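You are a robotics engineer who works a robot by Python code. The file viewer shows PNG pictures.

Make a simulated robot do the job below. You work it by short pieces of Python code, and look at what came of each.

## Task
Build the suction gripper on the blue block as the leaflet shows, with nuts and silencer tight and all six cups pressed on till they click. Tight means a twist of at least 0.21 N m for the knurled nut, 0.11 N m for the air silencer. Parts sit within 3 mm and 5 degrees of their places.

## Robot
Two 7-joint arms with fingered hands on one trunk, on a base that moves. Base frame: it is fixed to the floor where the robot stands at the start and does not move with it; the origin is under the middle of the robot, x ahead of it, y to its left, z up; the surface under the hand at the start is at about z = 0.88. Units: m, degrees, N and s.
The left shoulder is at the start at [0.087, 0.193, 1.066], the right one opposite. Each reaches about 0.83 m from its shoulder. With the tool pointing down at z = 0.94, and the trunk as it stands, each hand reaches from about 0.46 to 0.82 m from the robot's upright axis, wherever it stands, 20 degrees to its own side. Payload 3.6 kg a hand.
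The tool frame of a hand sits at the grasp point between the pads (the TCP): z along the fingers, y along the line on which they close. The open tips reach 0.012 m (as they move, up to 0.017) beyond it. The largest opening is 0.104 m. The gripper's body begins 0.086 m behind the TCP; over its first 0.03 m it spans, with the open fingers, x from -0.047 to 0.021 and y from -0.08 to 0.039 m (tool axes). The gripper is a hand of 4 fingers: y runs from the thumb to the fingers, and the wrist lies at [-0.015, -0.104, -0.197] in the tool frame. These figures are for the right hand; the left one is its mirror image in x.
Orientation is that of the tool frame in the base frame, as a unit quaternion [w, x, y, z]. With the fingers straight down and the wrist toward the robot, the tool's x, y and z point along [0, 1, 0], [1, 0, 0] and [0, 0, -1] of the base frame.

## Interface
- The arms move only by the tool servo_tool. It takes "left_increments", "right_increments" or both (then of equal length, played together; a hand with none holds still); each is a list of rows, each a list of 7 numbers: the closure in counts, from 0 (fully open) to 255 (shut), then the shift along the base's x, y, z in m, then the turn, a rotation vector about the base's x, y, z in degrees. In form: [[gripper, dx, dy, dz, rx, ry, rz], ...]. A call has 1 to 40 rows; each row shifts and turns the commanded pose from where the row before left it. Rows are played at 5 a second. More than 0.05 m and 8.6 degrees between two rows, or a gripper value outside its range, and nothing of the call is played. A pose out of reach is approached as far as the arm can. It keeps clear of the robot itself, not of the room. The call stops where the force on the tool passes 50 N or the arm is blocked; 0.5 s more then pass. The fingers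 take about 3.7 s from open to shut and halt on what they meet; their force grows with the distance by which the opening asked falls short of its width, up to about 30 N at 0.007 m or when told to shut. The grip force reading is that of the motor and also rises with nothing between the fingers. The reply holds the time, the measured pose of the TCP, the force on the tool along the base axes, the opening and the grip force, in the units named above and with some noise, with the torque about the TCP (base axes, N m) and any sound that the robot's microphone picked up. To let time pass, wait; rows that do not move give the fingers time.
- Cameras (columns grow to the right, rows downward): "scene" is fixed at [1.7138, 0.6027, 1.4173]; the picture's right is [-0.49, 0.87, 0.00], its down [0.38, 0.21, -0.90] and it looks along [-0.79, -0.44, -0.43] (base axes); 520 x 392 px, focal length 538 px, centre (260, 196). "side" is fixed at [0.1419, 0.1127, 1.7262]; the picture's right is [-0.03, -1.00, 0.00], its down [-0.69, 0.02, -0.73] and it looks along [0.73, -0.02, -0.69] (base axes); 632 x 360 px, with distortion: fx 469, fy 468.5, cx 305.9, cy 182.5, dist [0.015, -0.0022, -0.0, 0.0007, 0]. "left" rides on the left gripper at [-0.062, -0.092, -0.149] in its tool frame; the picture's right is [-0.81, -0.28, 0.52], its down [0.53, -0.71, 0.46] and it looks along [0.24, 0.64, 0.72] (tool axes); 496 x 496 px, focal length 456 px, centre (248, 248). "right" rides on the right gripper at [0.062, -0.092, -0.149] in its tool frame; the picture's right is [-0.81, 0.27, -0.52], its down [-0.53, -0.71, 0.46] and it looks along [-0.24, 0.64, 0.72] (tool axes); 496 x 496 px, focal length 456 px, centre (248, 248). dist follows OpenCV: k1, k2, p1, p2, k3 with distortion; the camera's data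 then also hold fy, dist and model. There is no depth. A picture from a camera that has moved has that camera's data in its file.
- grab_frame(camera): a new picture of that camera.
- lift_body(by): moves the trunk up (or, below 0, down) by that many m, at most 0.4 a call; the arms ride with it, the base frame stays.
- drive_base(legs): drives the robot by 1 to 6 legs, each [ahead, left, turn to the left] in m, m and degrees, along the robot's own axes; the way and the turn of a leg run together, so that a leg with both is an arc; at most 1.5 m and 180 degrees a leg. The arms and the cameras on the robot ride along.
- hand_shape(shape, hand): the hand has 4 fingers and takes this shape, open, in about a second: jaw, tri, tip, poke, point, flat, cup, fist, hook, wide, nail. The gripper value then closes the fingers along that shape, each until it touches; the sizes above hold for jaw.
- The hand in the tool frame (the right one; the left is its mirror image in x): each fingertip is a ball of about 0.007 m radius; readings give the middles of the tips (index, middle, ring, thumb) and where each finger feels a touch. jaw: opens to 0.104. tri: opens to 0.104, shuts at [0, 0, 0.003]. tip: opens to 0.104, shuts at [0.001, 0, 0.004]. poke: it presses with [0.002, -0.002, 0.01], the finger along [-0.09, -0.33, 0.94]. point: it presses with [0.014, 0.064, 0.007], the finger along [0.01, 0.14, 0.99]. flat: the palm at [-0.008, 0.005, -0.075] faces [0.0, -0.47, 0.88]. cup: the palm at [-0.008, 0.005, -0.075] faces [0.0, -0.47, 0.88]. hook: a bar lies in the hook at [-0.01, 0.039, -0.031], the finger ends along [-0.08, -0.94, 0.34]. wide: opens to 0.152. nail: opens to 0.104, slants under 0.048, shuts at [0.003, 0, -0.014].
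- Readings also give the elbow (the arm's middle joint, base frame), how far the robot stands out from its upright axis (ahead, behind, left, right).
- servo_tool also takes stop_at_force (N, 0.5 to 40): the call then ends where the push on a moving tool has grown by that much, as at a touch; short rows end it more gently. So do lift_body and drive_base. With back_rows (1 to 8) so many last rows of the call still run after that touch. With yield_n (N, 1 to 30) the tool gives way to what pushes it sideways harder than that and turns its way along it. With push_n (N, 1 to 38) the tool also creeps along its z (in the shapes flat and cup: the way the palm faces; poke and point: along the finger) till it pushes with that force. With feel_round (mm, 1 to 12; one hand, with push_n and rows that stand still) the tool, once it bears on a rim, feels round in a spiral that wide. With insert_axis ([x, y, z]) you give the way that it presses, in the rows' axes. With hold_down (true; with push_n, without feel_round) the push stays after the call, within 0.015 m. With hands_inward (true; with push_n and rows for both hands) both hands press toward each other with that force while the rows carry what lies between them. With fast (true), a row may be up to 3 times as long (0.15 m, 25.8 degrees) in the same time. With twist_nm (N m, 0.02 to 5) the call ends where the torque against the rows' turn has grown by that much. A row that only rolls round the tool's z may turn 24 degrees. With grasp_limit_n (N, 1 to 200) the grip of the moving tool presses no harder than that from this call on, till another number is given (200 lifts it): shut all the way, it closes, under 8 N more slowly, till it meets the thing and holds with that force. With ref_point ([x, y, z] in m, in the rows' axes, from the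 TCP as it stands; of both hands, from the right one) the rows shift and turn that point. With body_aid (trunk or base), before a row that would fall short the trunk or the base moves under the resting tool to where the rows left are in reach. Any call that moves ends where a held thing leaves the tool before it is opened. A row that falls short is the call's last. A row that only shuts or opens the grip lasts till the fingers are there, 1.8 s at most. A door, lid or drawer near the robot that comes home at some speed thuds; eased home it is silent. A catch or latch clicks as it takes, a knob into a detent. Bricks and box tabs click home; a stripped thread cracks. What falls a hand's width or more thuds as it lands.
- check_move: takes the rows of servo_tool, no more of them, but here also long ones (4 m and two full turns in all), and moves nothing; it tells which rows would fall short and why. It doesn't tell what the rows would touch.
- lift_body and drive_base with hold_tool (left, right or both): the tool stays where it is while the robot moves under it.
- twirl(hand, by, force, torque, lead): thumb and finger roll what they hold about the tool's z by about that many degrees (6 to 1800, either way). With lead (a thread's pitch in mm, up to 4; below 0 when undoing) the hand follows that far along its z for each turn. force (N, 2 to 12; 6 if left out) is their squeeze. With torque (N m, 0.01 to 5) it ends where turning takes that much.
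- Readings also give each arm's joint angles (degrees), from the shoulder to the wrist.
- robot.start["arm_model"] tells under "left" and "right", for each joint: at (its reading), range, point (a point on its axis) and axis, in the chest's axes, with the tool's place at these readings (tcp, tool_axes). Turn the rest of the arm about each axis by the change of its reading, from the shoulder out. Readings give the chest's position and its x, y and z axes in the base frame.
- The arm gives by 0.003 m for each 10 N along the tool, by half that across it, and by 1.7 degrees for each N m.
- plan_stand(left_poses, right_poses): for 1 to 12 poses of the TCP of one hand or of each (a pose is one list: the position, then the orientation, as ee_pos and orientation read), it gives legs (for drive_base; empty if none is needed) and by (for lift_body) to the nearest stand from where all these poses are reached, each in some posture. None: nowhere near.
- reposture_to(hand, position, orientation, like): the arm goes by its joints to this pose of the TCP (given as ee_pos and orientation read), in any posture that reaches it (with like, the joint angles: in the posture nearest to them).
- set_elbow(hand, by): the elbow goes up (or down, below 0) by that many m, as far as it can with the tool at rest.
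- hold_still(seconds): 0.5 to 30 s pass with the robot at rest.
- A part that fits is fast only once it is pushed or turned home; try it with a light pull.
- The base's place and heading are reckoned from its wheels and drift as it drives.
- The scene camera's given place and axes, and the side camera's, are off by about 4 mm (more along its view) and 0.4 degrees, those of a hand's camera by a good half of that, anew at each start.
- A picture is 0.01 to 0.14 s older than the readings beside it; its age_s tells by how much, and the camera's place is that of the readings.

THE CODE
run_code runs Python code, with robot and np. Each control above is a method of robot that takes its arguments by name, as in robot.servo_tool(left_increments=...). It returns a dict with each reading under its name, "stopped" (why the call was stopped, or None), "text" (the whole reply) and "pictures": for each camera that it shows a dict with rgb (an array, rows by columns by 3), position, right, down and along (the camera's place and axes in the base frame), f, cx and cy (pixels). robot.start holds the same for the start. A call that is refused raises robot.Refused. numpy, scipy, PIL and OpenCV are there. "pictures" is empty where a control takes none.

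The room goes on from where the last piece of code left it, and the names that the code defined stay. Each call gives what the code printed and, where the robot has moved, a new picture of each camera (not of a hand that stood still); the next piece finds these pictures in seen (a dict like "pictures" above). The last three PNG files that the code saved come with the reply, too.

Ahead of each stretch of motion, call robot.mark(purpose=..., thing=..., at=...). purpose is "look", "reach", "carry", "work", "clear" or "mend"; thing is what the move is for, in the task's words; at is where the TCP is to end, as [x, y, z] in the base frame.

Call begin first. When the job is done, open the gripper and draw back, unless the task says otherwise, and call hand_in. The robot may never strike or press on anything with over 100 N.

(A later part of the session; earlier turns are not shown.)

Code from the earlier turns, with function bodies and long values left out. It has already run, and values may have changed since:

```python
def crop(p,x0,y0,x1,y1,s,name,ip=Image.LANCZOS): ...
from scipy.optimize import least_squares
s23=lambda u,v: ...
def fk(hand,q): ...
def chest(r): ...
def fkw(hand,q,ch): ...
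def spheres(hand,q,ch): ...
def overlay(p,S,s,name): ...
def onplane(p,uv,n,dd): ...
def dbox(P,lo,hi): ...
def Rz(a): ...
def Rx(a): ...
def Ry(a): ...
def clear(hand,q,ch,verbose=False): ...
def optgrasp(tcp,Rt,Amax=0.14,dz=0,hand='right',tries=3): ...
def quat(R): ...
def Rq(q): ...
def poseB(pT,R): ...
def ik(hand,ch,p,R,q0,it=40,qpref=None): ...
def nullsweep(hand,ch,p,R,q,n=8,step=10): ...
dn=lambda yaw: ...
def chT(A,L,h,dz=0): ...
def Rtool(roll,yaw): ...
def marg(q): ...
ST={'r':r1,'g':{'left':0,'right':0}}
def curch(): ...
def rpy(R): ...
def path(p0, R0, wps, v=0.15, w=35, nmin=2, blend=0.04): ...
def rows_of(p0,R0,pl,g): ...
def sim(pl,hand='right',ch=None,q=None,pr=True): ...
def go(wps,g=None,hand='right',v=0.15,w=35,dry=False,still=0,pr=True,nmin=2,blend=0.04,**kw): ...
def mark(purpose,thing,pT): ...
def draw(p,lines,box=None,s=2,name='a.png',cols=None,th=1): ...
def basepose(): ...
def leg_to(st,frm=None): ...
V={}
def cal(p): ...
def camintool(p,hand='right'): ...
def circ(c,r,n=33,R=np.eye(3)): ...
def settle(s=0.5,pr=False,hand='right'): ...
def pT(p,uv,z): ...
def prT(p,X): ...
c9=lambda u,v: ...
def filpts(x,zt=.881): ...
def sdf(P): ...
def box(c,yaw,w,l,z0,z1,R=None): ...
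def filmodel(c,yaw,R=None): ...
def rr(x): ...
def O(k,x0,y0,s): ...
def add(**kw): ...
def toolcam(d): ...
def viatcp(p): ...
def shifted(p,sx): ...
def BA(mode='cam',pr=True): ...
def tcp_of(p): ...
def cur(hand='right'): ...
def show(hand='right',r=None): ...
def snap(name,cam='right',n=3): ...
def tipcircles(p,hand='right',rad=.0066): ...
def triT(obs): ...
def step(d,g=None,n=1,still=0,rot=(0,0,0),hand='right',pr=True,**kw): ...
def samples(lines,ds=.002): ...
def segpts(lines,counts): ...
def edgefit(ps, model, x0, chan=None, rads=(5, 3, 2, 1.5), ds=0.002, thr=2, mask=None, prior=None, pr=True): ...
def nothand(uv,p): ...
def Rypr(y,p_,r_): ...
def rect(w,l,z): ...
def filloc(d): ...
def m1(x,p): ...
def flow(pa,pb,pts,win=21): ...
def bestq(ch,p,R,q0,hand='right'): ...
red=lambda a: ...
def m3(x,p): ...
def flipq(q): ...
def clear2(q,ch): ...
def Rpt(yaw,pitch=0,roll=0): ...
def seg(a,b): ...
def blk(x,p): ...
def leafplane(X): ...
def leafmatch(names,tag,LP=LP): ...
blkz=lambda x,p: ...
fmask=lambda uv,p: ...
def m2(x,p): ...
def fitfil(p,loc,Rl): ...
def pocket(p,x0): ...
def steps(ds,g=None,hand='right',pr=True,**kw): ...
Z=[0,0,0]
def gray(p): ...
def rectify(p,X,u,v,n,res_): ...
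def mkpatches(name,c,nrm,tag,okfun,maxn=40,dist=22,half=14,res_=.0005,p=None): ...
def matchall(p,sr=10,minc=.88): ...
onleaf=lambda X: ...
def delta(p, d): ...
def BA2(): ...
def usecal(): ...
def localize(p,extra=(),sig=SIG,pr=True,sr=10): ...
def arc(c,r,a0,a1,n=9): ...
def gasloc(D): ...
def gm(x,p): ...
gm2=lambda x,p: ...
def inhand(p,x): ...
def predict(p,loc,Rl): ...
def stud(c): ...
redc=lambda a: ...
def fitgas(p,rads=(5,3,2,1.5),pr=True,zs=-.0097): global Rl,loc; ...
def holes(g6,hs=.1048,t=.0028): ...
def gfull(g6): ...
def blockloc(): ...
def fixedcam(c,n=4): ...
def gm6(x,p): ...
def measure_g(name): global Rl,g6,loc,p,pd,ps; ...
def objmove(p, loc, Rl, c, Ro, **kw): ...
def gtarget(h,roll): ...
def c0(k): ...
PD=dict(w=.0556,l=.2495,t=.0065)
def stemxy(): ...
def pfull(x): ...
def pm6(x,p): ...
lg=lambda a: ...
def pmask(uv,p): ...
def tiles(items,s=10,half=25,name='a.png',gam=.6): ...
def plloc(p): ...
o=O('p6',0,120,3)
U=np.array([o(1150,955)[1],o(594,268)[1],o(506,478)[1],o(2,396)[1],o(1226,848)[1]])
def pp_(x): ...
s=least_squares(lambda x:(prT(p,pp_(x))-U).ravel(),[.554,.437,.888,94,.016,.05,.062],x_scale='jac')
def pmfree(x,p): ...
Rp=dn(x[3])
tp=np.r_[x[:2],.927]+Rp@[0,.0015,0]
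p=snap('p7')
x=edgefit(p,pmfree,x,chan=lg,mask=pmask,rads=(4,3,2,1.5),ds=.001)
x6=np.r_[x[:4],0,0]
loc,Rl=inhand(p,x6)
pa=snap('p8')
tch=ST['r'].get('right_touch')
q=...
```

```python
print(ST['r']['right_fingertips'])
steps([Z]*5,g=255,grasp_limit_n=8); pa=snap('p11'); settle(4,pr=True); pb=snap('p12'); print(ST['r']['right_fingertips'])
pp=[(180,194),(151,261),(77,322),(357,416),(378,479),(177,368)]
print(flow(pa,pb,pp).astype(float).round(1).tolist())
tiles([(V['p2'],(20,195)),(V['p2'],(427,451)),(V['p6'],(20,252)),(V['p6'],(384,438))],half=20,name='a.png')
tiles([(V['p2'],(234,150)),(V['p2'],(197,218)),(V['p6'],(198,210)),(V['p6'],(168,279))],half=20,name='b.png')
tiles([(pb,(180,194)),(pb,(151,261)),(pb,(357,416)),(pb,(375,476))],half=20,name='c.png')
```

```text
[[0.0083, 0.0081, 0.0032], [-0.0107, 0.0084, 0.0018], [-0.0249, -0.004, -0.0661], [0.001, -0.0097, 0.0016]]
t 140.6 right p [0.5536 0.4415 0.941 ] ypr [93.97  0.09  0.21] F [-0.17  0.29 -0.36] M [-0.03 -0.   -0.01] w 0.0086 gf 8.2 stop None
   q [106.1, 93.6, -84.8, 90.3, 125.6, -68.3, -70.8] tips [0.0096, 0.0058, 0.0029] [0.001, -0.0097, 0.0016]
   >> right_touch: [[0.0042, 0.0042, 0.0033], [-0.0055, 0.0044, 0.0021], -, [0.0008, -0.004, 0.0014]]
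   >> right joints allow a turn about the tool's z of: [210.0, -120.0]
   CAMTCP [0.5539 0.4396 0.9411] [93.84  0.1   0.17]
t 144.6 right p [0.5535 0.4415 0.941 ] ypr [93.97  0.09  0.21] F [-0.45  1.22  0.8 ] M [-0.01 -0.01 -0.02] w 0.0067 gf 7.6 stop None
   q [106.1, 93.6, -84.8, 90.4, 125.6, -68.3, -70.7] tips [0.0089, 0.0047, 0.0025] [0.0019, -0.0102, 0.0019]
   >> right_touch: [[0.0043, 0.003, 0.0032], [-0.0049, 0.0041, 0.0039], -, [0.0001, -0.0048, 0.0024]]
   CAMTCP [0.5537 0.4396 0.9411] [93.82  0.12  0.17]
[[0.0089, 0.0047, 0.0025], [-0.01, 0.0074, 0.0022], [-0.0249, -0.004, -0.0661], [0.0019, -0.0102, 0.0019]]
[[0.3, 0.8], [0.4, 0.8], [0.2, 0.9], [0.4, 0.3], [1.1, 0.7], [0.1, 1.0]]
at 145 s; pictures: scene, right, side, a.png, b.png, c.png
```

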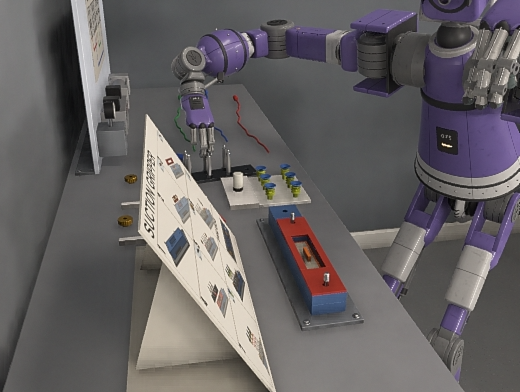

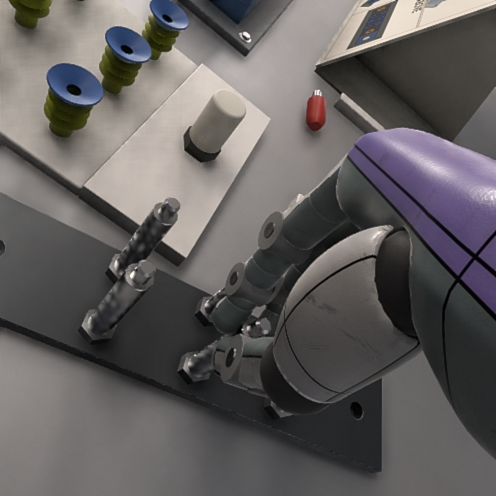

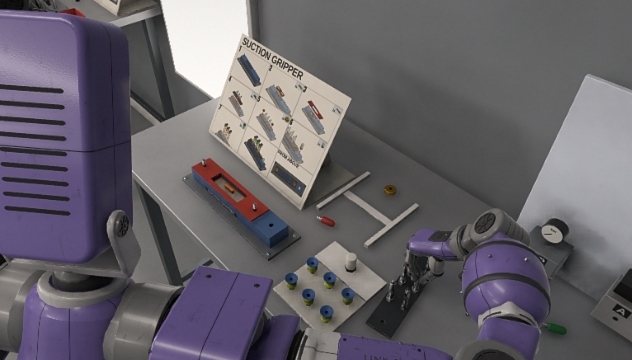

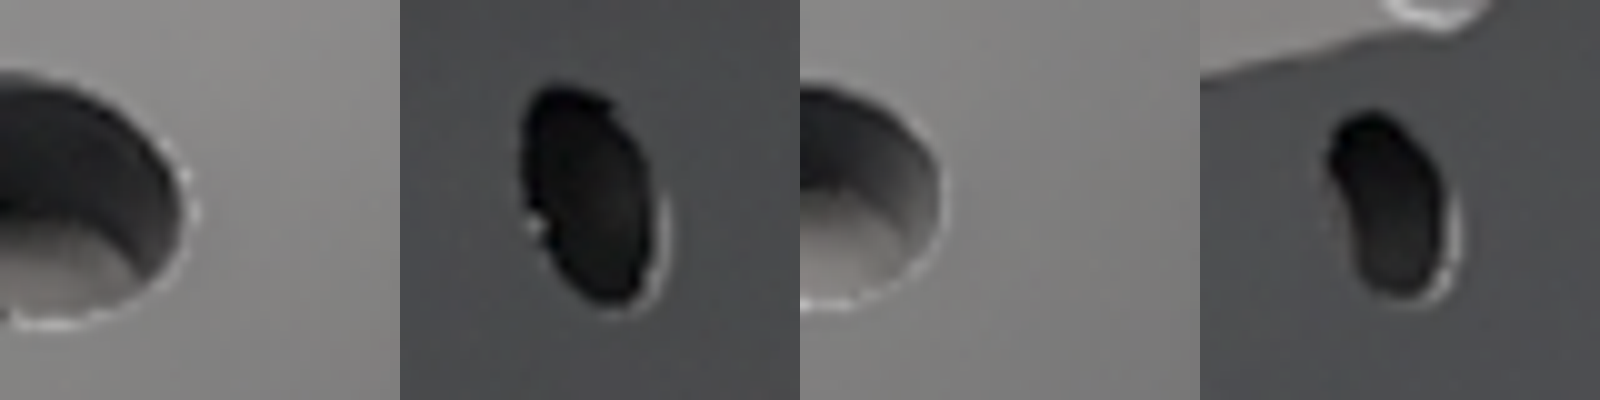

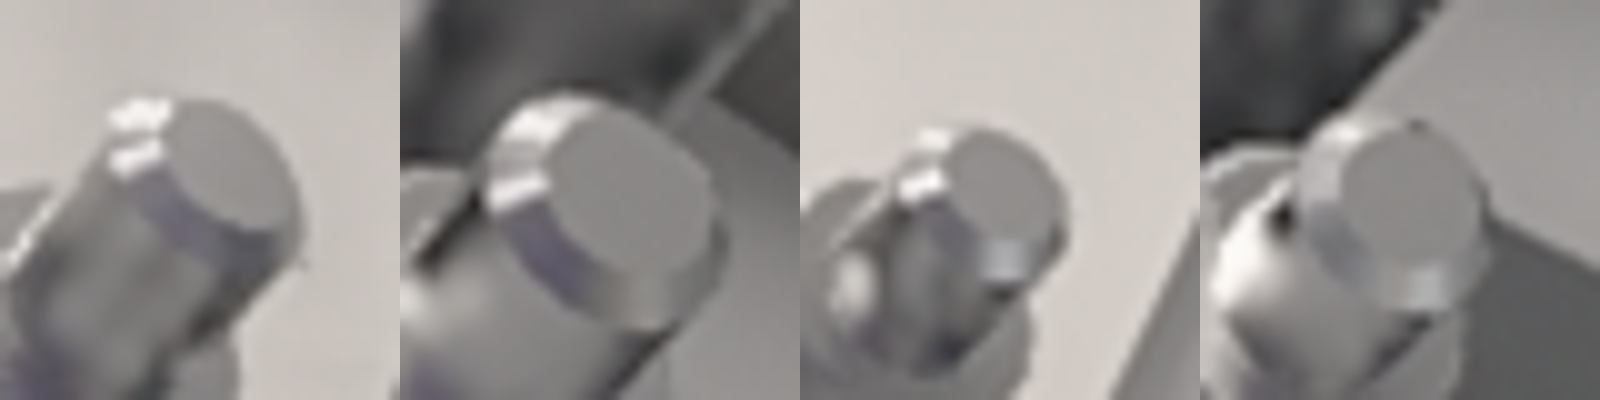

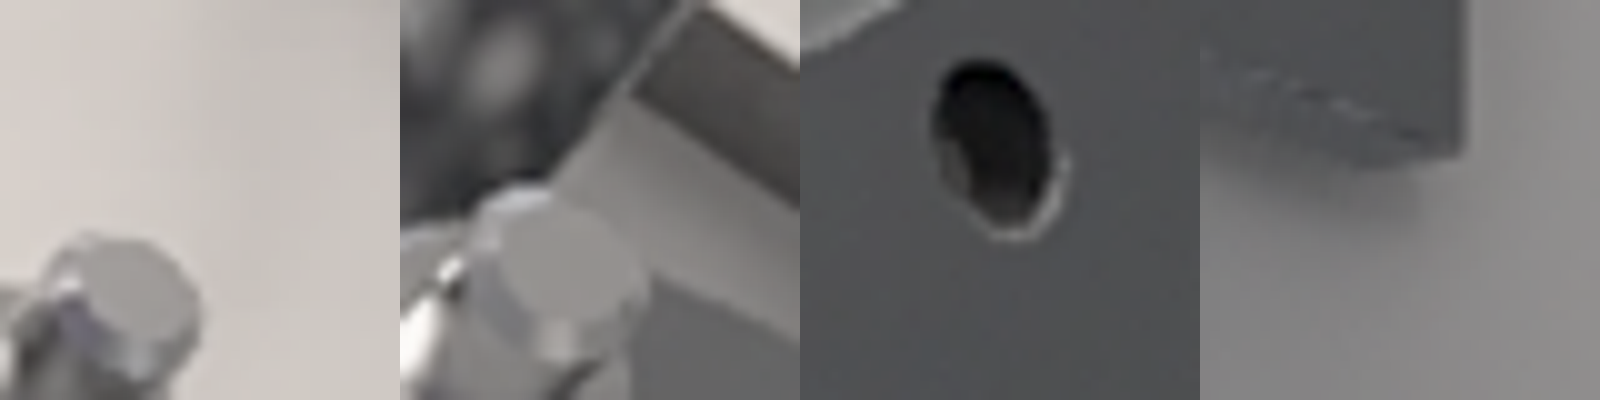

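```python
PT={'p2':[(3.3,194.9),(426.0,450.8),(236.6,146.7),(200.0,217.2)],'p6':[(0.3,251.6),(383.2,438.7),(198.3,208.6),(169.0,278.6)]}
def pts4(x,d): return x[:3]+np.array([[0,.1048,0],[0,-.1048,0],[d[0],d[1],d[2]],[-d[0],d[1],d[2]]])@Rz(x[3]).T
s=least_squares(lambda x:np.concatenate([(prT(cal(V[k]),pts4(x[4*i:4*i+4],x[8:]))-PT[k]).ravel() for i,k in enumerate(PT)]),[.549,.434,.887,90,.554,.438,.887,94,.016,.05,.065],x_scale='jac'); print(s.x,s.fun.round(1))
def pmcal(x,p):
    i=list(PT).index(p['name']); w,l,t,hr=x[11:15]; sx,sy,sh=x[8:11]
    ls=[seg([w/2,l/2-.002,0],[w/2,.064,0]),seg([w/2,.027,0],[w/2,.015,0]),seg([-w/2,l/2,-t],[-w/2,-l/2+.001,-t]),seg([w/2-.01,-l/2,0],[-w/2+.001,-l/2,0]),circ([0,-.1048,0],hr,41),arc([0,.1048,0],hr,-150,60,31)]+[circ([a,sy,sh],.00235,25) for a in(sx,-sx)]
    return [x[4*i:4*i+3]+l@Rz(x[4*i+3]).T for l in ls]
pri=lambda x:np.concatenate([np.tile((prT(cal(V[k]),pts4(x[4*i:4*i+4],x[8:]))-PT[k]).ravel(),5) for i,k in enumerate(PT)])
xx=edgefit([cal(V[k]) for k in PT],pmcal,np.r_[s.x,.056,.2495,.0065,.005],chan=lg,mask=pmask,rads=(2.5,1.5,1.2),ds=.001,prior=pri)
PD.update(sx=xx[8],sy=xx[9],sh=xx[10],w=xx[11],l=xx[12],t=xx[13],hr=xx[14])
q=cal(V['p2']); q['rgb']=255*(q['rgb']/255)**.6; draw(q,pmcal(xx,q),(0,110,470,496),3,'b.png')
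def plloc(p):
    w,l,t,hr=PD['w'],PD['l'],PD['t'],PD['hr']; hs=.1048
    if p['cam']=='scene': return [seg([w/2,.12,-t],[w/2,.03,-t]),seg([w/2,-.06,-t],[w/2,-.12,-t]),seg([-w/2,.12,0],[-w/2,.06,0]),seg([-w/2,l/2,-t],[w/2,l/2,-t])]
    if p['cam']=='side': return [seg([-w/2,-l/2,-t],[w/2-.005,-l/2,-t]),seg([-w/2,-l/2,-t],[-w/2,-.07,-t])]
    return [seg([w/2,l/2-.002,0],[w/2,.064,0]),seg([w/2,.027,0],[w/2,.015,0]),seg([-w/2,l/2,-t],[-w/2,-l/2+.001,-t]),seg([w/2-.01,-l/2,0],[-w/2+.001,-l/2,0]),circ([0,-hs,0],hr,41),arc([0,hs,0],hr,-150,60,31)]+[circ([a,PD['sy'],PD['sh']],.00235,25) for a in(PD['sx'],-PD['sx'])]
p=pb; U=np.array([(337+19.9,396+15.0),(160+13.5,174+28.7),(131+15.6,241+26.0),(355+26.3,456+15.5)])
s=least_squares(lambda x:(prT(p,x[:3]+np.array([[0,-.1048,0],[PD['sx'],PD['sy'],PD['sh']],[-PD['sx'],PD['sy'],PD['sh']],[-PD['w']/2,-PD['l']/2,0]])@Rypr(*x[3:]).T)-U).ravel(),[.553,.455,.887,96,0,0],x_scale='jac'); print(s.x,s.fun.round(1))
x6=edgefit(p,pm6,s.x,chan=lg,mask=nothand,rads=(2,1.5),ds=.001)
q=dict(p); q['rgb']=255*(p['rgb']/255)**.6; draw(q,pm6(x6,p),(0,180,430,496),3)
```

```text
[ 0.5488  0.4345  0.8867 89.8488  0.554   0.4388  0.8877 93.976   0.0159  0.0495  0.0664] [ 0.   0.1  0.  -0.1  0.3  0.  -0.3 -0.1 -0.1 -0.1 -0.  -0.   0.   0.1  0.  -0. ]
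fit [ 0.5488  0.4346  0.8867 89.8597  0.5541  0.4391  0.8872 93.9615  0.0159  0.0495  0.0664  0.0552  0.2486  0.0084  0.0047] n 718 med 0.17
[ 0.5513  0.4566  0.887  99.801  -0.3007 -0.2013] [-0.  -0.3 -0.   0.   0.  -0.  -0.   0.2]
fit [  0.5515   0.4564   0.8867 100.028    0.1487  -0.1225] n 330 med 0.14
at 145 s; pictures: b.png, a.png
```

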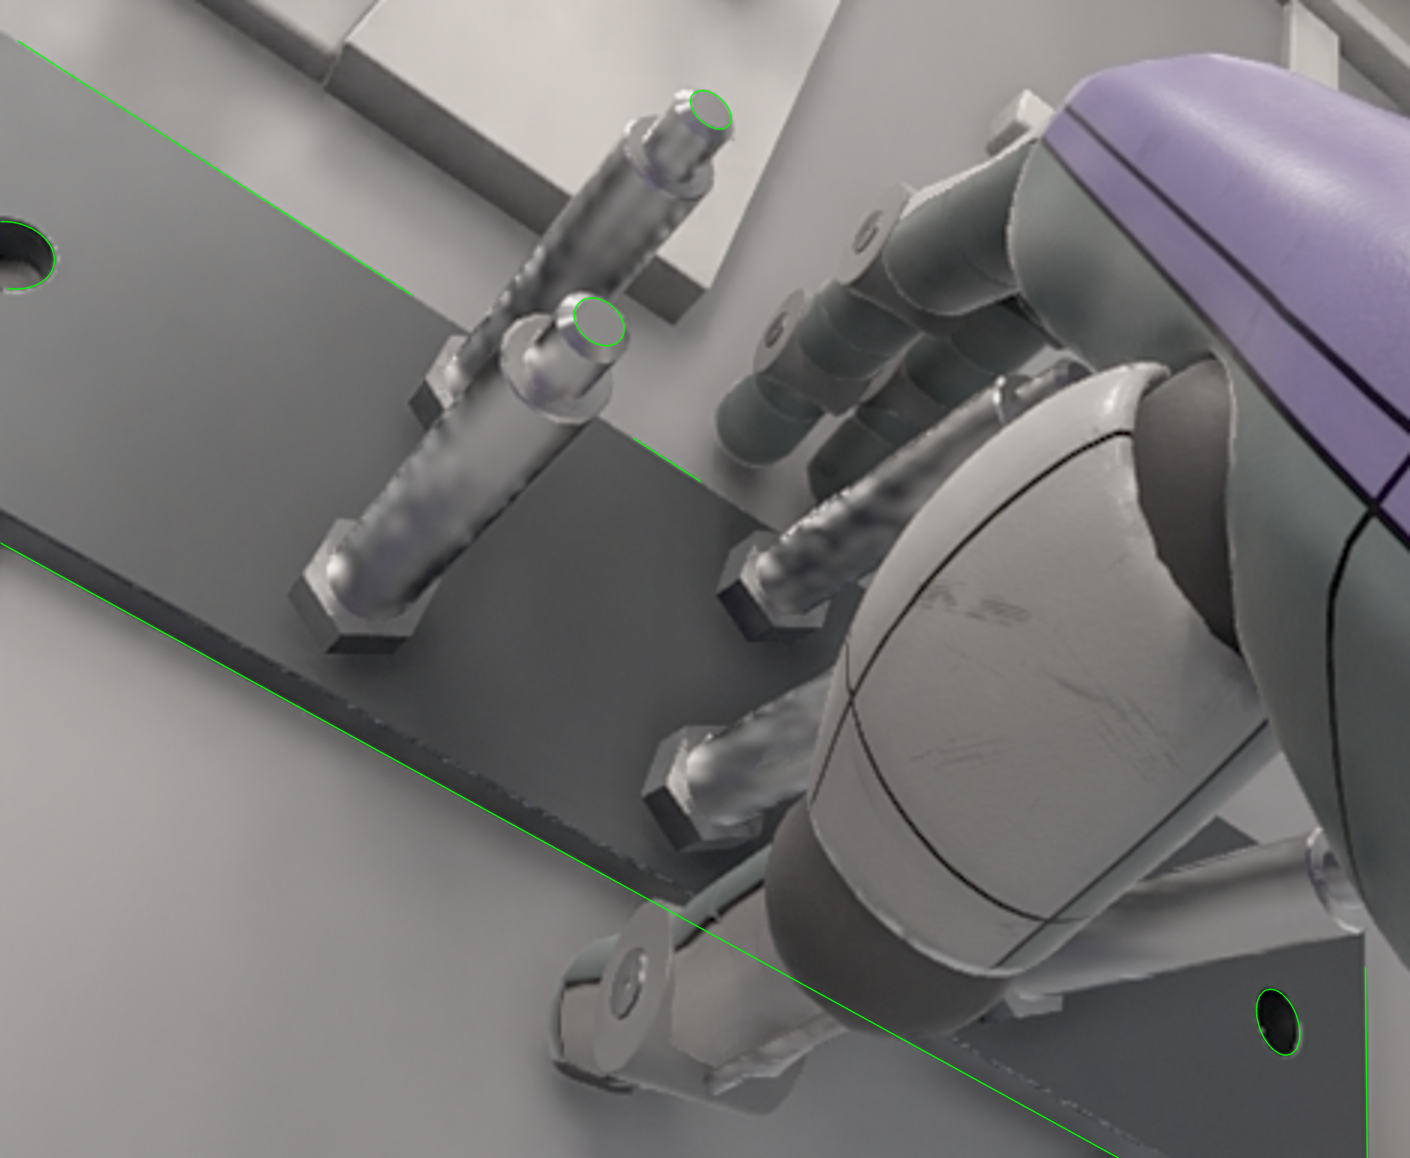

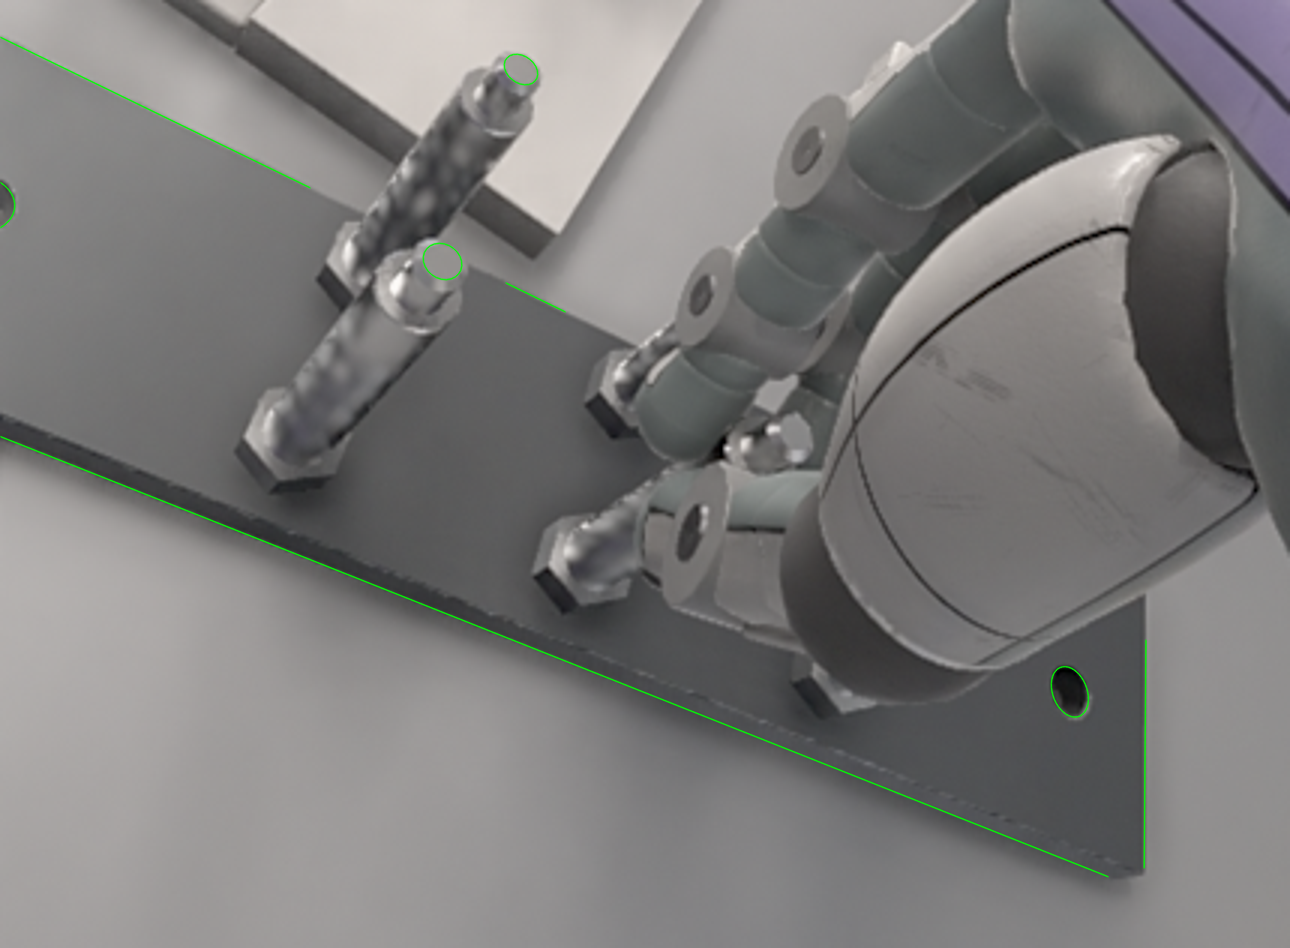

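```python
import inspect
p=snap('r0'); crop(p,0,0,496,496,2,'a.png')
s=fixedcam('scene'); crop(s,0,0,520,392,2,'b.png')
d=fixedcam('side'); crop(d,0,0,632,360,2,'c.png')
print(ST['r']['text'])
print(PD,x6)
```

```text
t: 144.6
left_ee_pos: [0.9807, 0.53, 1.2459]
left_orientation: [0.0, 0.787, 0.617, 0.001]
left_force: [-0.1, -1.2, 0.7]
left_mean force: [-0.03, 0.04, 0.0]
left_wrist_torque: [0.01, -0.03, 0.04]
left_width: 0.1039
left_grasp_force: 0.0
left_shape: jaw
left_fingertips: [[-0.007, 0.058, 0.0024], [0.0112, 0.059, 0.0046], [0.028, 0.0598, 0.0], [0.0, -0.0596, 0.002]]
left_joint angles: [123.0, 45.2, -41.1, 94.8, 68.1, -115.0, 35.1]
left_elbow: [0.7985, 0.7244, 1.2151]
right_ee_pos: [0.6963, -0.1281, 0.941]
right_orientation: [-0.002, 0.383, 0.924, 0.0]
right_force: [0.9, 1.7, 0.8]
right_mean force: [0.62, 1.14, 0.8]
right_wrist_torque: [-0.01, 0.0, -0.02]
right_width: 0.0067
right_grasp_force: 7.6
right_shape: tri
right_fingertips: [[0.0089, 0.0047, 0.0025], [-0.01, 0.0074, 0.0022], [-0.0249, -0.004, -0.0661], [0.0019, -0.0102, 0.0019]]
right_touch: [[0.0043, 0.003, 0.0032], [-0.0049, 0.0041, 0.0039], -, [0.0001, -0.0048, 0.0024]]
right_joint angles: [106.1, 93.6, -84.8, 90.4, 125.6, -68.3, -70.7]
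right_elbow: [0.3663, -0.1022, 1.1731]
trunk travel left (down, up): [-0.405, 0.132]
robot x, y, heading: [0.4145, 0.4097, -14.0]
stands out: [0.599, 0.26, 0.479, 0.63]
chest position: [0.4623, 0.3964, 1.1812]
chest axes: [[0.8581, -0.2122, -0.4676], [0.2399, 0.9708, -0.0002], [0.454, -0.1121, 0.8839]]
{'w': np.float64(0.055200135184974734), 'l': np.float64(0.24860077445150686), 't': np.float64(0.008381771547151511), 'sh': np.float64(0.0663795320694037), 'sx': np.float64(0.01591727087611643), 'sy': np.float64(0.0495355997830359), 'hr': np.float64(0.00469468464981237)} [  0.5515   0.4564   0.8867 100.028    0.1487  -0.1225]
at 145 s; pictures: a.png, b.png, c.png
```

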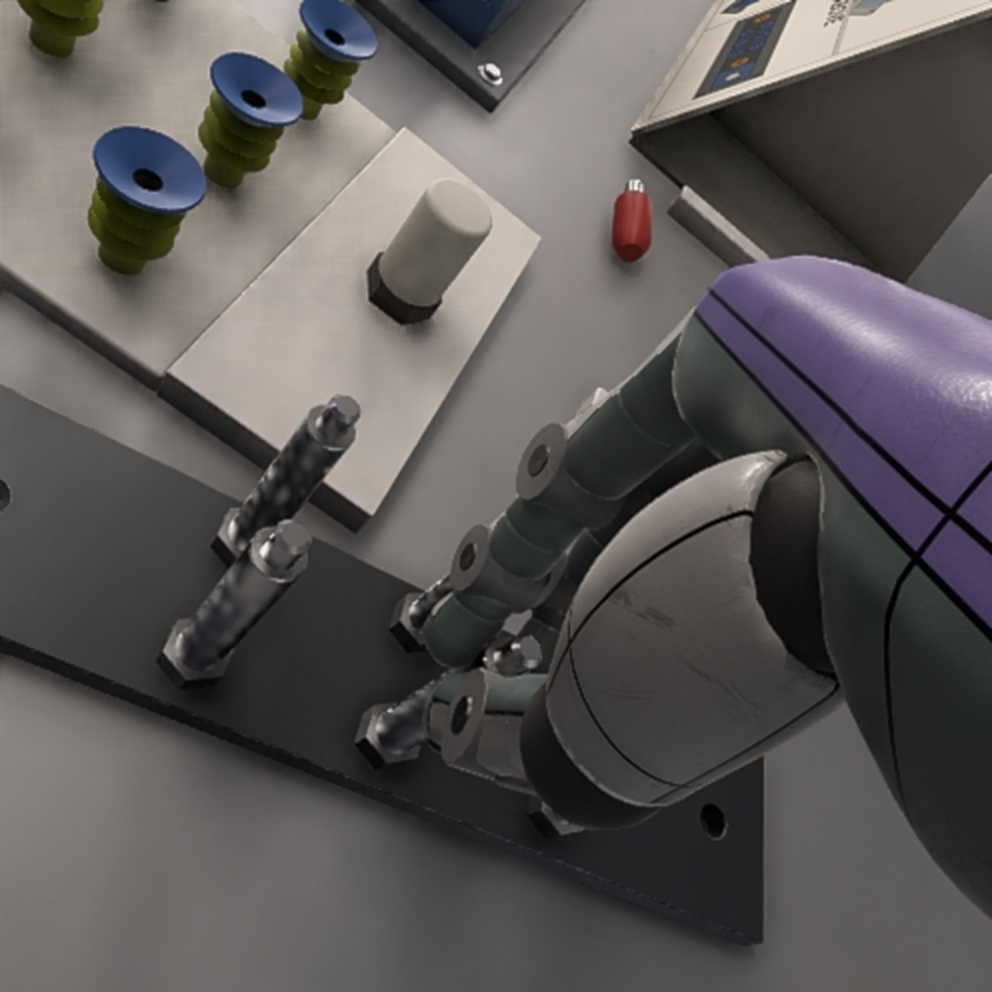

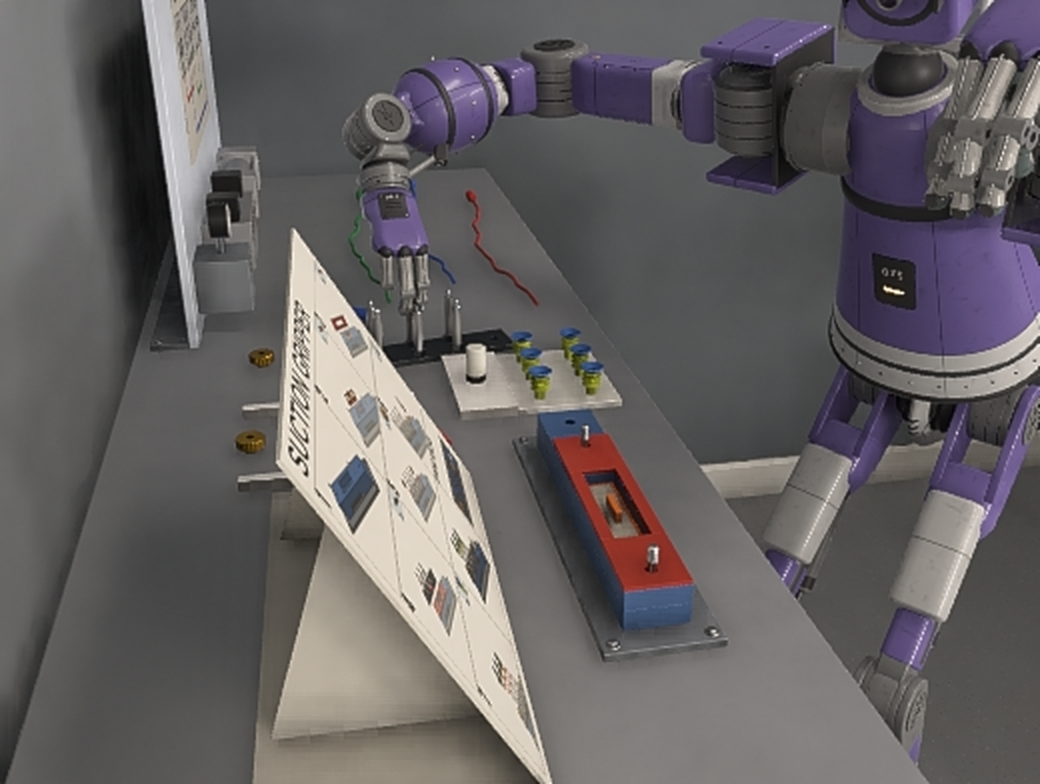

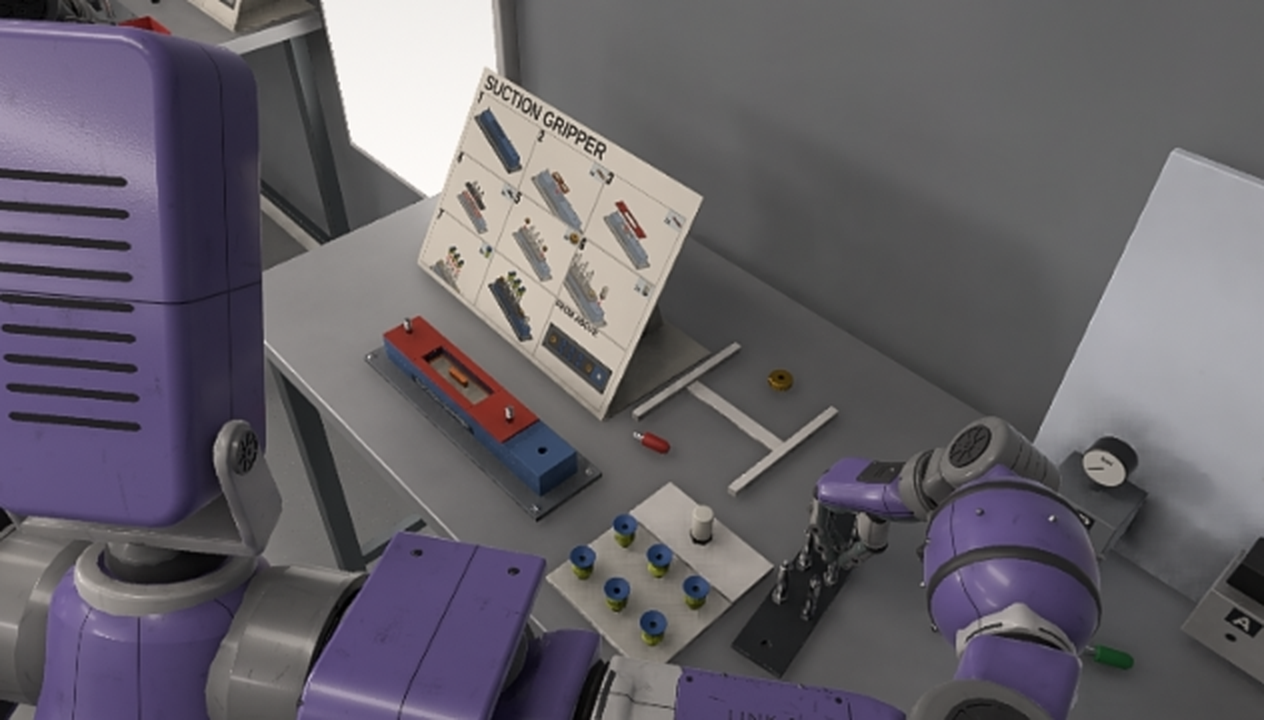

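```python
mark('mend','stem plate',[x6[0],x6[1],0.90])
steps([[0,-.0012,0],Z],g=216,pr=False,grasp_limit_n=8)
show()
steps([[0,0,.006],[0,0,.012],[0,.002,.010]],pr=True)
p=snap('pl10'); x6b=edgefit([p],pm6,x6,chan=lg,mask=pmask,prior=lambda x:np.r_[(x[2]-.8867)/.0003,x[4]/.1,x[5]/.1])
draw(p,pm6(x6b,p),None,2,'a.png')
```

```text
t 145.5 right p [0.5535 0.4393 0.9403] ypr [93.82  0.04  0.11] F [ 0.8 -0.3 -0.1] M [ 0.01 -0.01 -0.02] w 0.0129 gf 0.0 stop None
   q [105.9, 93.7, -85.0, 90.3, 125.7, -68.0, -71.1] tips [0.0093, 0.0091, 0.0037] [0.0018, -0.0139, 0.0016]
   >> right joints allow a turn about the tool's z of: [210.0, -120.0]
   CAMTCP [0.5541 0.4375 0.9393] [93.8   0.22  0.15]
t 146.5 right p [0.5532 0.4421 0.9685] ypr [93.82  0.24  0.27] F [-0.07 -0.08  0.2 ] M [0.01 0.02 0.04] w 0.0138 gf 0.0 stop None
   q [107.5, 93.8, -81.4, 90.8, 124.4, -72.3, -67.6] tips [0.0087, 0.0145, 0.0041] [-0.0003, -0.0151, 0.0025]
   >> right joints allow a turn about the tool's z of: [150.0, -120.0]
   CAMTCP [0.5542 0.4394 0.9684] [93.85  0.27  0.14]
fit [  0.552    0.4551   0.8874 100.0523   0.3918  -0.0259] n 140 med 0.14
at 147 s; pictures: scene, right, side, a.png
```

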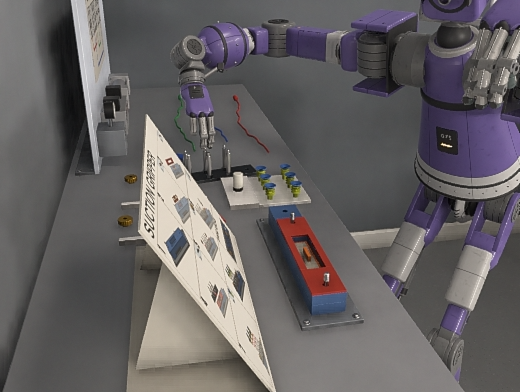

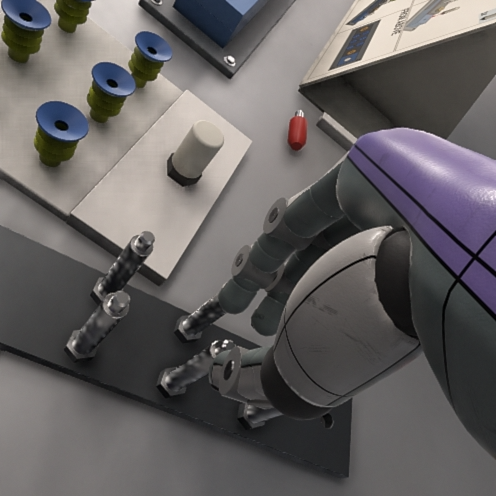

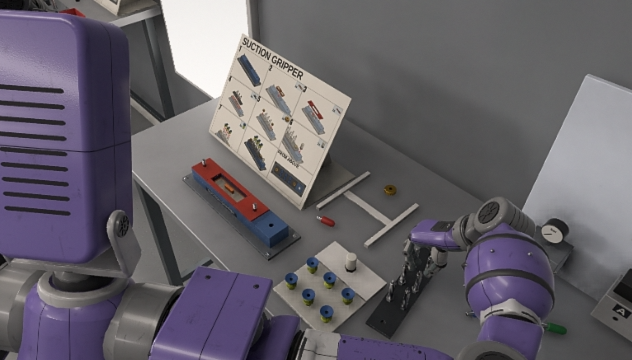

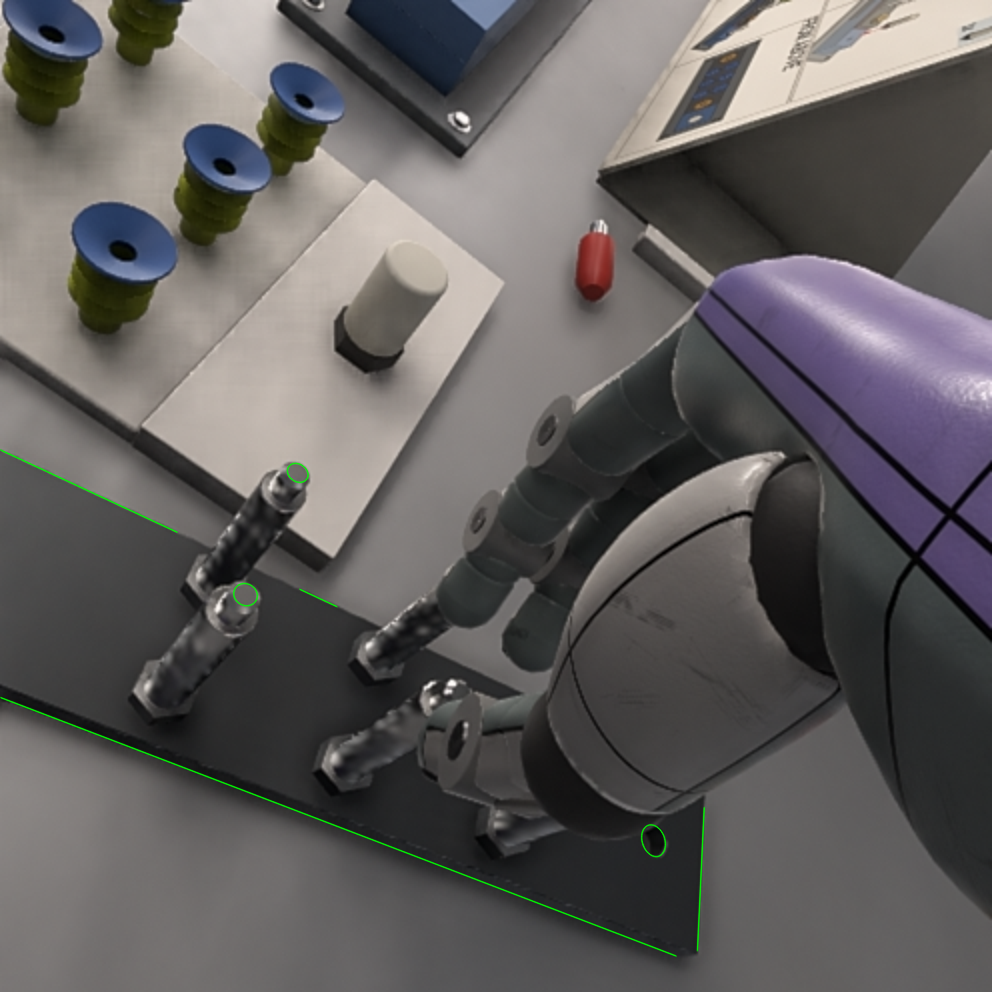

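```python
print('tray corner',pT(p,(166.5,277.5),.891),pT(p,(161.5,286),.880), ST['r']['right_fingertips'])
x6=x6b.copy(); Rg=Rpt(100,-0.6); print(Rg@[0,-.035,0],Rg@[0,.035,0])
c=x6[:2]+np.array([.0008,0])
mark('reach','stem plate',[c[0],c[1],0.891])
go([(np.r_[c,.968],Rg)],g=88,v=.02,w=10,still=1)
```

```text
tray corner [0.523  0.4909 0.891 ] [0.5244 0.4911 0.88  ] [[0.0087, 0.0145, 0.0041], [-0.0087, 0.014, 0.0035], [-0.0256, -0.0068, -0.0553], [-0.0003, -0.0151, 0.0025]]
[ 0.0061 -0.0345 -0.0004] [-0.0061  0.0345  0.0004]
t 148.0 right p [0.5523 0.4578 0.9669] ypr [99.85 -0.66 -0.13] F [-0.35 -0.1   0.  ] M [-0.02  0.01  0.03] w 0.0703 gf 0.2 stop None
   q [107.2, 91.0, -81.0, 89.4, 125.8, -74.3, -71.9] tips [0.0093, 0.0406, 0.0038] [-0.0003, -0.0419, 0.0034]
   >> right joints allow a turn about the tool's z of: [210.0, -120.0]
   CAMTCP [0.5525 0.4577 0.9673] [99.73 -0.8  -0.08]
at 148 s; pictures: scene, right, side
```

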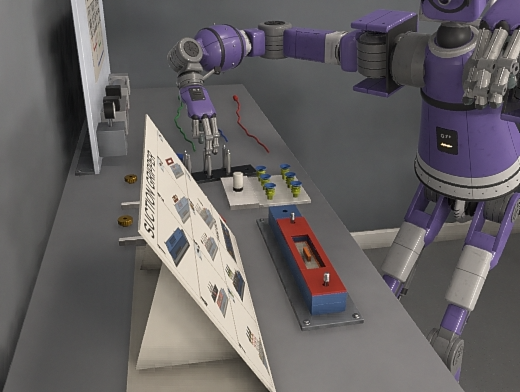

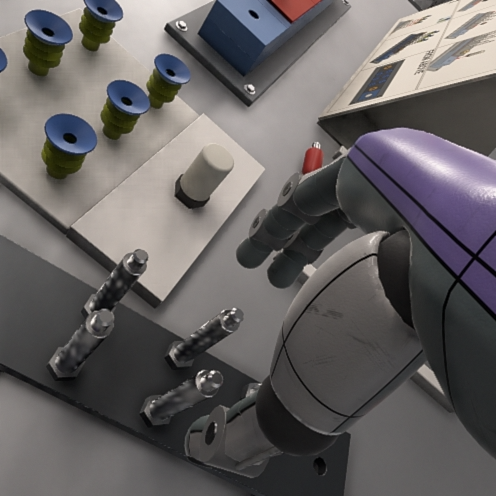

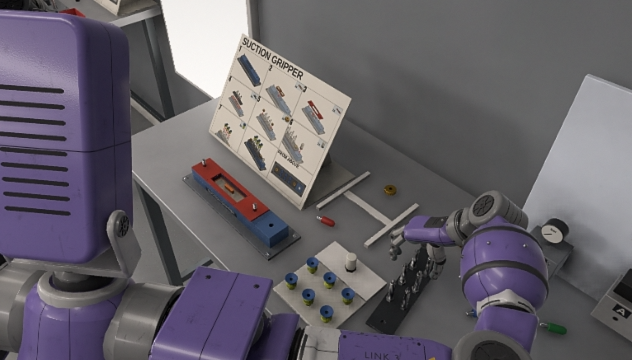

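```python
p=snap('pl11'); x6b=edgefit([p],pm6,x6,chan=lg,mask=pmask,prior=lambda x:np.r_[(x[2]-.8867)/.0003,x[4]/.1,x[5]/.1])
c=(x6[:2]+x6b[:2])/2+np.array([.0003,0.0005])
go([(np.r_[c,.93],Rg),(np.r_[c,.900],Rg)],v=.06,pr=True)
print(ST['r']['right_fingertips'])
p=snap('pl12'); x6b=edgefit([p],pm6,x6b,chan=lg,mask=pmask,prior=lambda x:np.r_[(x[2]-.8867)/.001,x[4]/.3,x[5]/.3])
print(inhand(p,x6b))
draw(p,pm6(x6b,p)+tipcircles(p),None,2,'a.png')
```

```text
fit [  0.5506   0.4557   0.8888 100.7783  -0.0005   0.003 ] n 106 med 0.36
t 149.9 right p [0.5502 0.4556 0.9006] ypr [100.35  -0.39   0.26] F [-0.79  0.16 -0.3 ] M [-0.    0.01  0.  ] w 0.0703 gf 0.1 stop None
   q [100.0, 89.4, -85.4, 87.6, 128.3, -65.8, -79.7] tips [0.0093, 0.0406, 0.0038] [-0.0003, -0.0419, 0.0034]
   >> right joints allow a turn about the tool's z of: [210.0, -120.0]
   CAMTCP [0.5501 0.4548 0.9019] [100.39  -0.41   0.13]
[[0.0093, 0.0406, 0.0038], [-0.0082, 0.0406, 0.0036], [-0.0256, -0.0068, -0.0553], [-0.0003, -0.0419, 0.0034]]
fit [  0.5503   0.4573   0.8875 100.1815   0.0309  -0.0702] n 214 med 0.14
(array([-0.0006,  0.0023,  0.0144]), array([[-0.0036,  1.    ,  0.0035],
       [ 1.    ,  0.0036,  0.0077],
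       [ 0.0077,  0.0035, -1.    ]]))
at 150 s; pictures: scene, right, side, a.png
```

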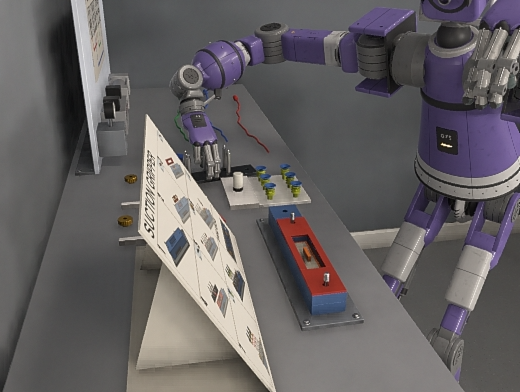

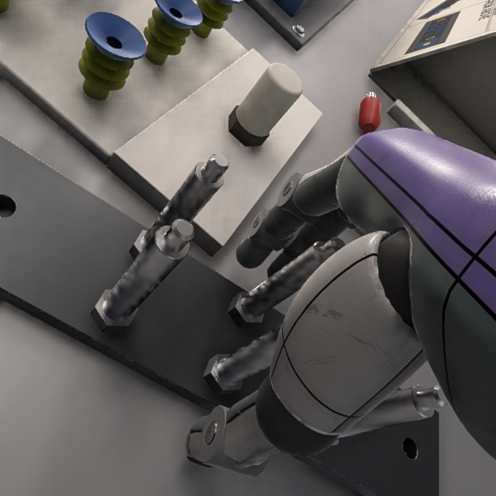

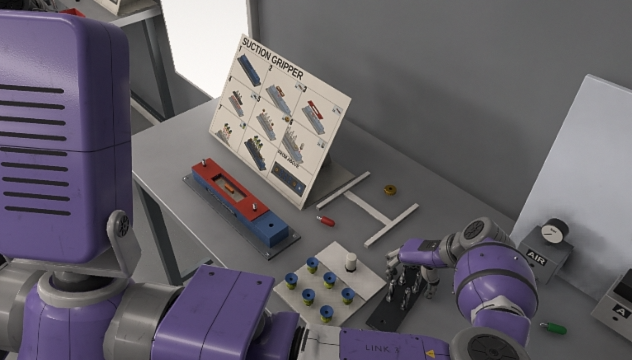

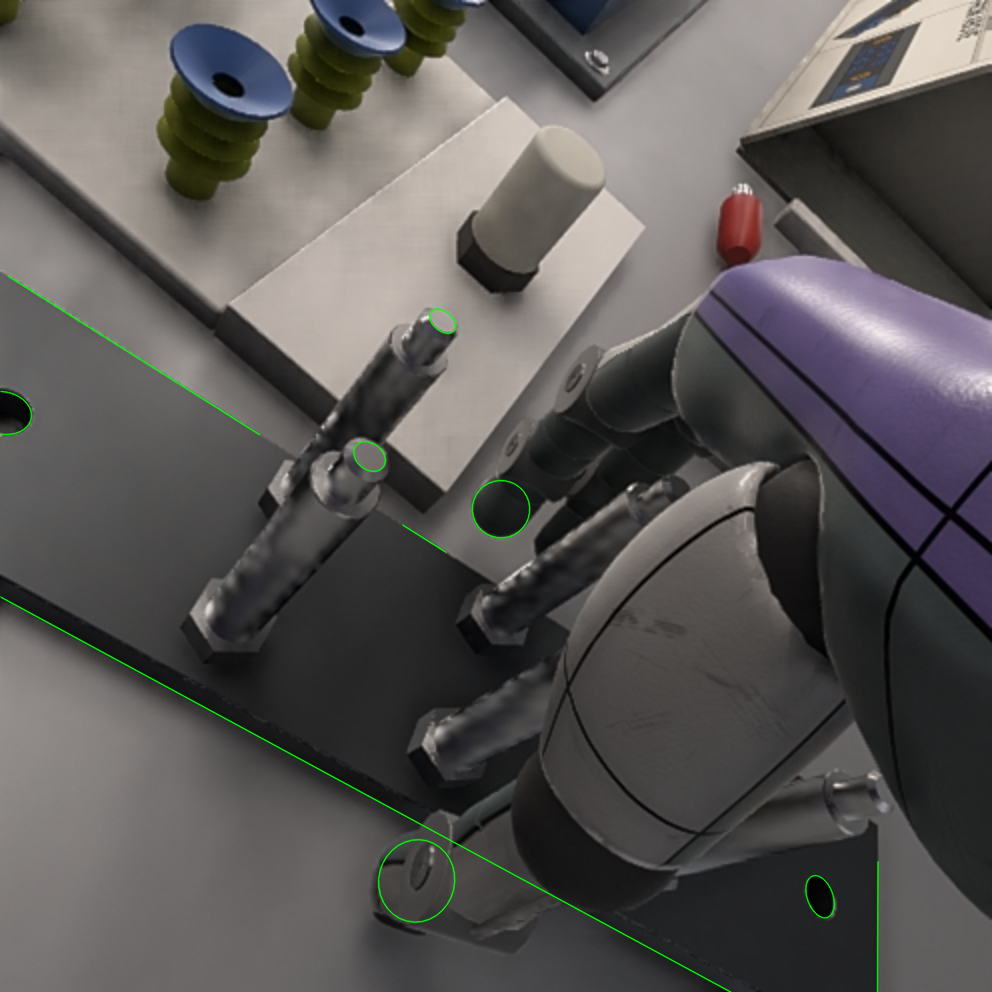

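```python
t,R=cur(); d=R@np.array([-.0002,.0026,0])
steps([[d[0]*.6,d[1]*.6,-.003],[d[0]*.4,d[1]*.4,-.003],[0,0,-.002],[0,0,-.0015],[0,0,-.001],[0,0,-.001],[0,0,-.001]],g=[96,104,104,104,104,104,104],stop_at_force=4)
print(ST['r']['right_fingertips'])
p=snap('pl13'); x6b=edgefit([p],pm6,x6b,chan=lg,mask=pmask,prior=lambda x:np.r_[(x[2]-.8867)/.001,x[4]/.3,x[5]/.3])
print(inhand(p,x6b))
draw(p,pm6(x6b,p)+tipcircles(p),None,2,'a.png')
```

```text
t 151.7 right p [0.5497 0.458  0.8928] ypr [100.35  -0.18   0.18] F [-0.98 -0.21 -0.2 ] M [-0.   -0.04  0.01] w 0.063 gf 0.1 stop stopped in row 6 (right hand): the force on the tool changed by as much as was asked; the commanded pose now lies on the row's line, as far along as the tool got
   q [99.0, 88.8, -85.8, 87.5, 128.5, -64.3, -80.2] tips [0.0097, 0.0376, 0.0034] [0.0, -0.038, 0.0029]
   >> right_touch: [-, -, -, [0.0046, -0.0429, 0.0125]]
   >> right joints allow a turn about the tool's z of: [50.0, -120.0]
   >> stopped in row 6 (right hand): the force on the tool changed by as much as was asked; the commanded pose now lies on the row's line, as far along as the tool got
   CAMTCP [0.5498 0.4574 0.8908] [100.37  -0.26   0.03]
[[0.0097, 0.0376, 0.0034], [-0.0081, 0.0387, 0.0038], [-0.0256, -0.0068, -0.0553], [0.0, -0.038, 0.0029]]
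fit [  0.5504   0.4569   0.8862 100.1652   0.1865  -0.148 ] n 209 med 0.15
(array([-0.0005, -0.0006,  0.0046]), array([[-0.0036,  1.    ,  0.0032],
       [ 1.    ,  0.0035,  0.0078],
       [ 0.0078,  0.0032, -1.    ]]))
at 152 s; pictures: scene, right, side, a.png
```

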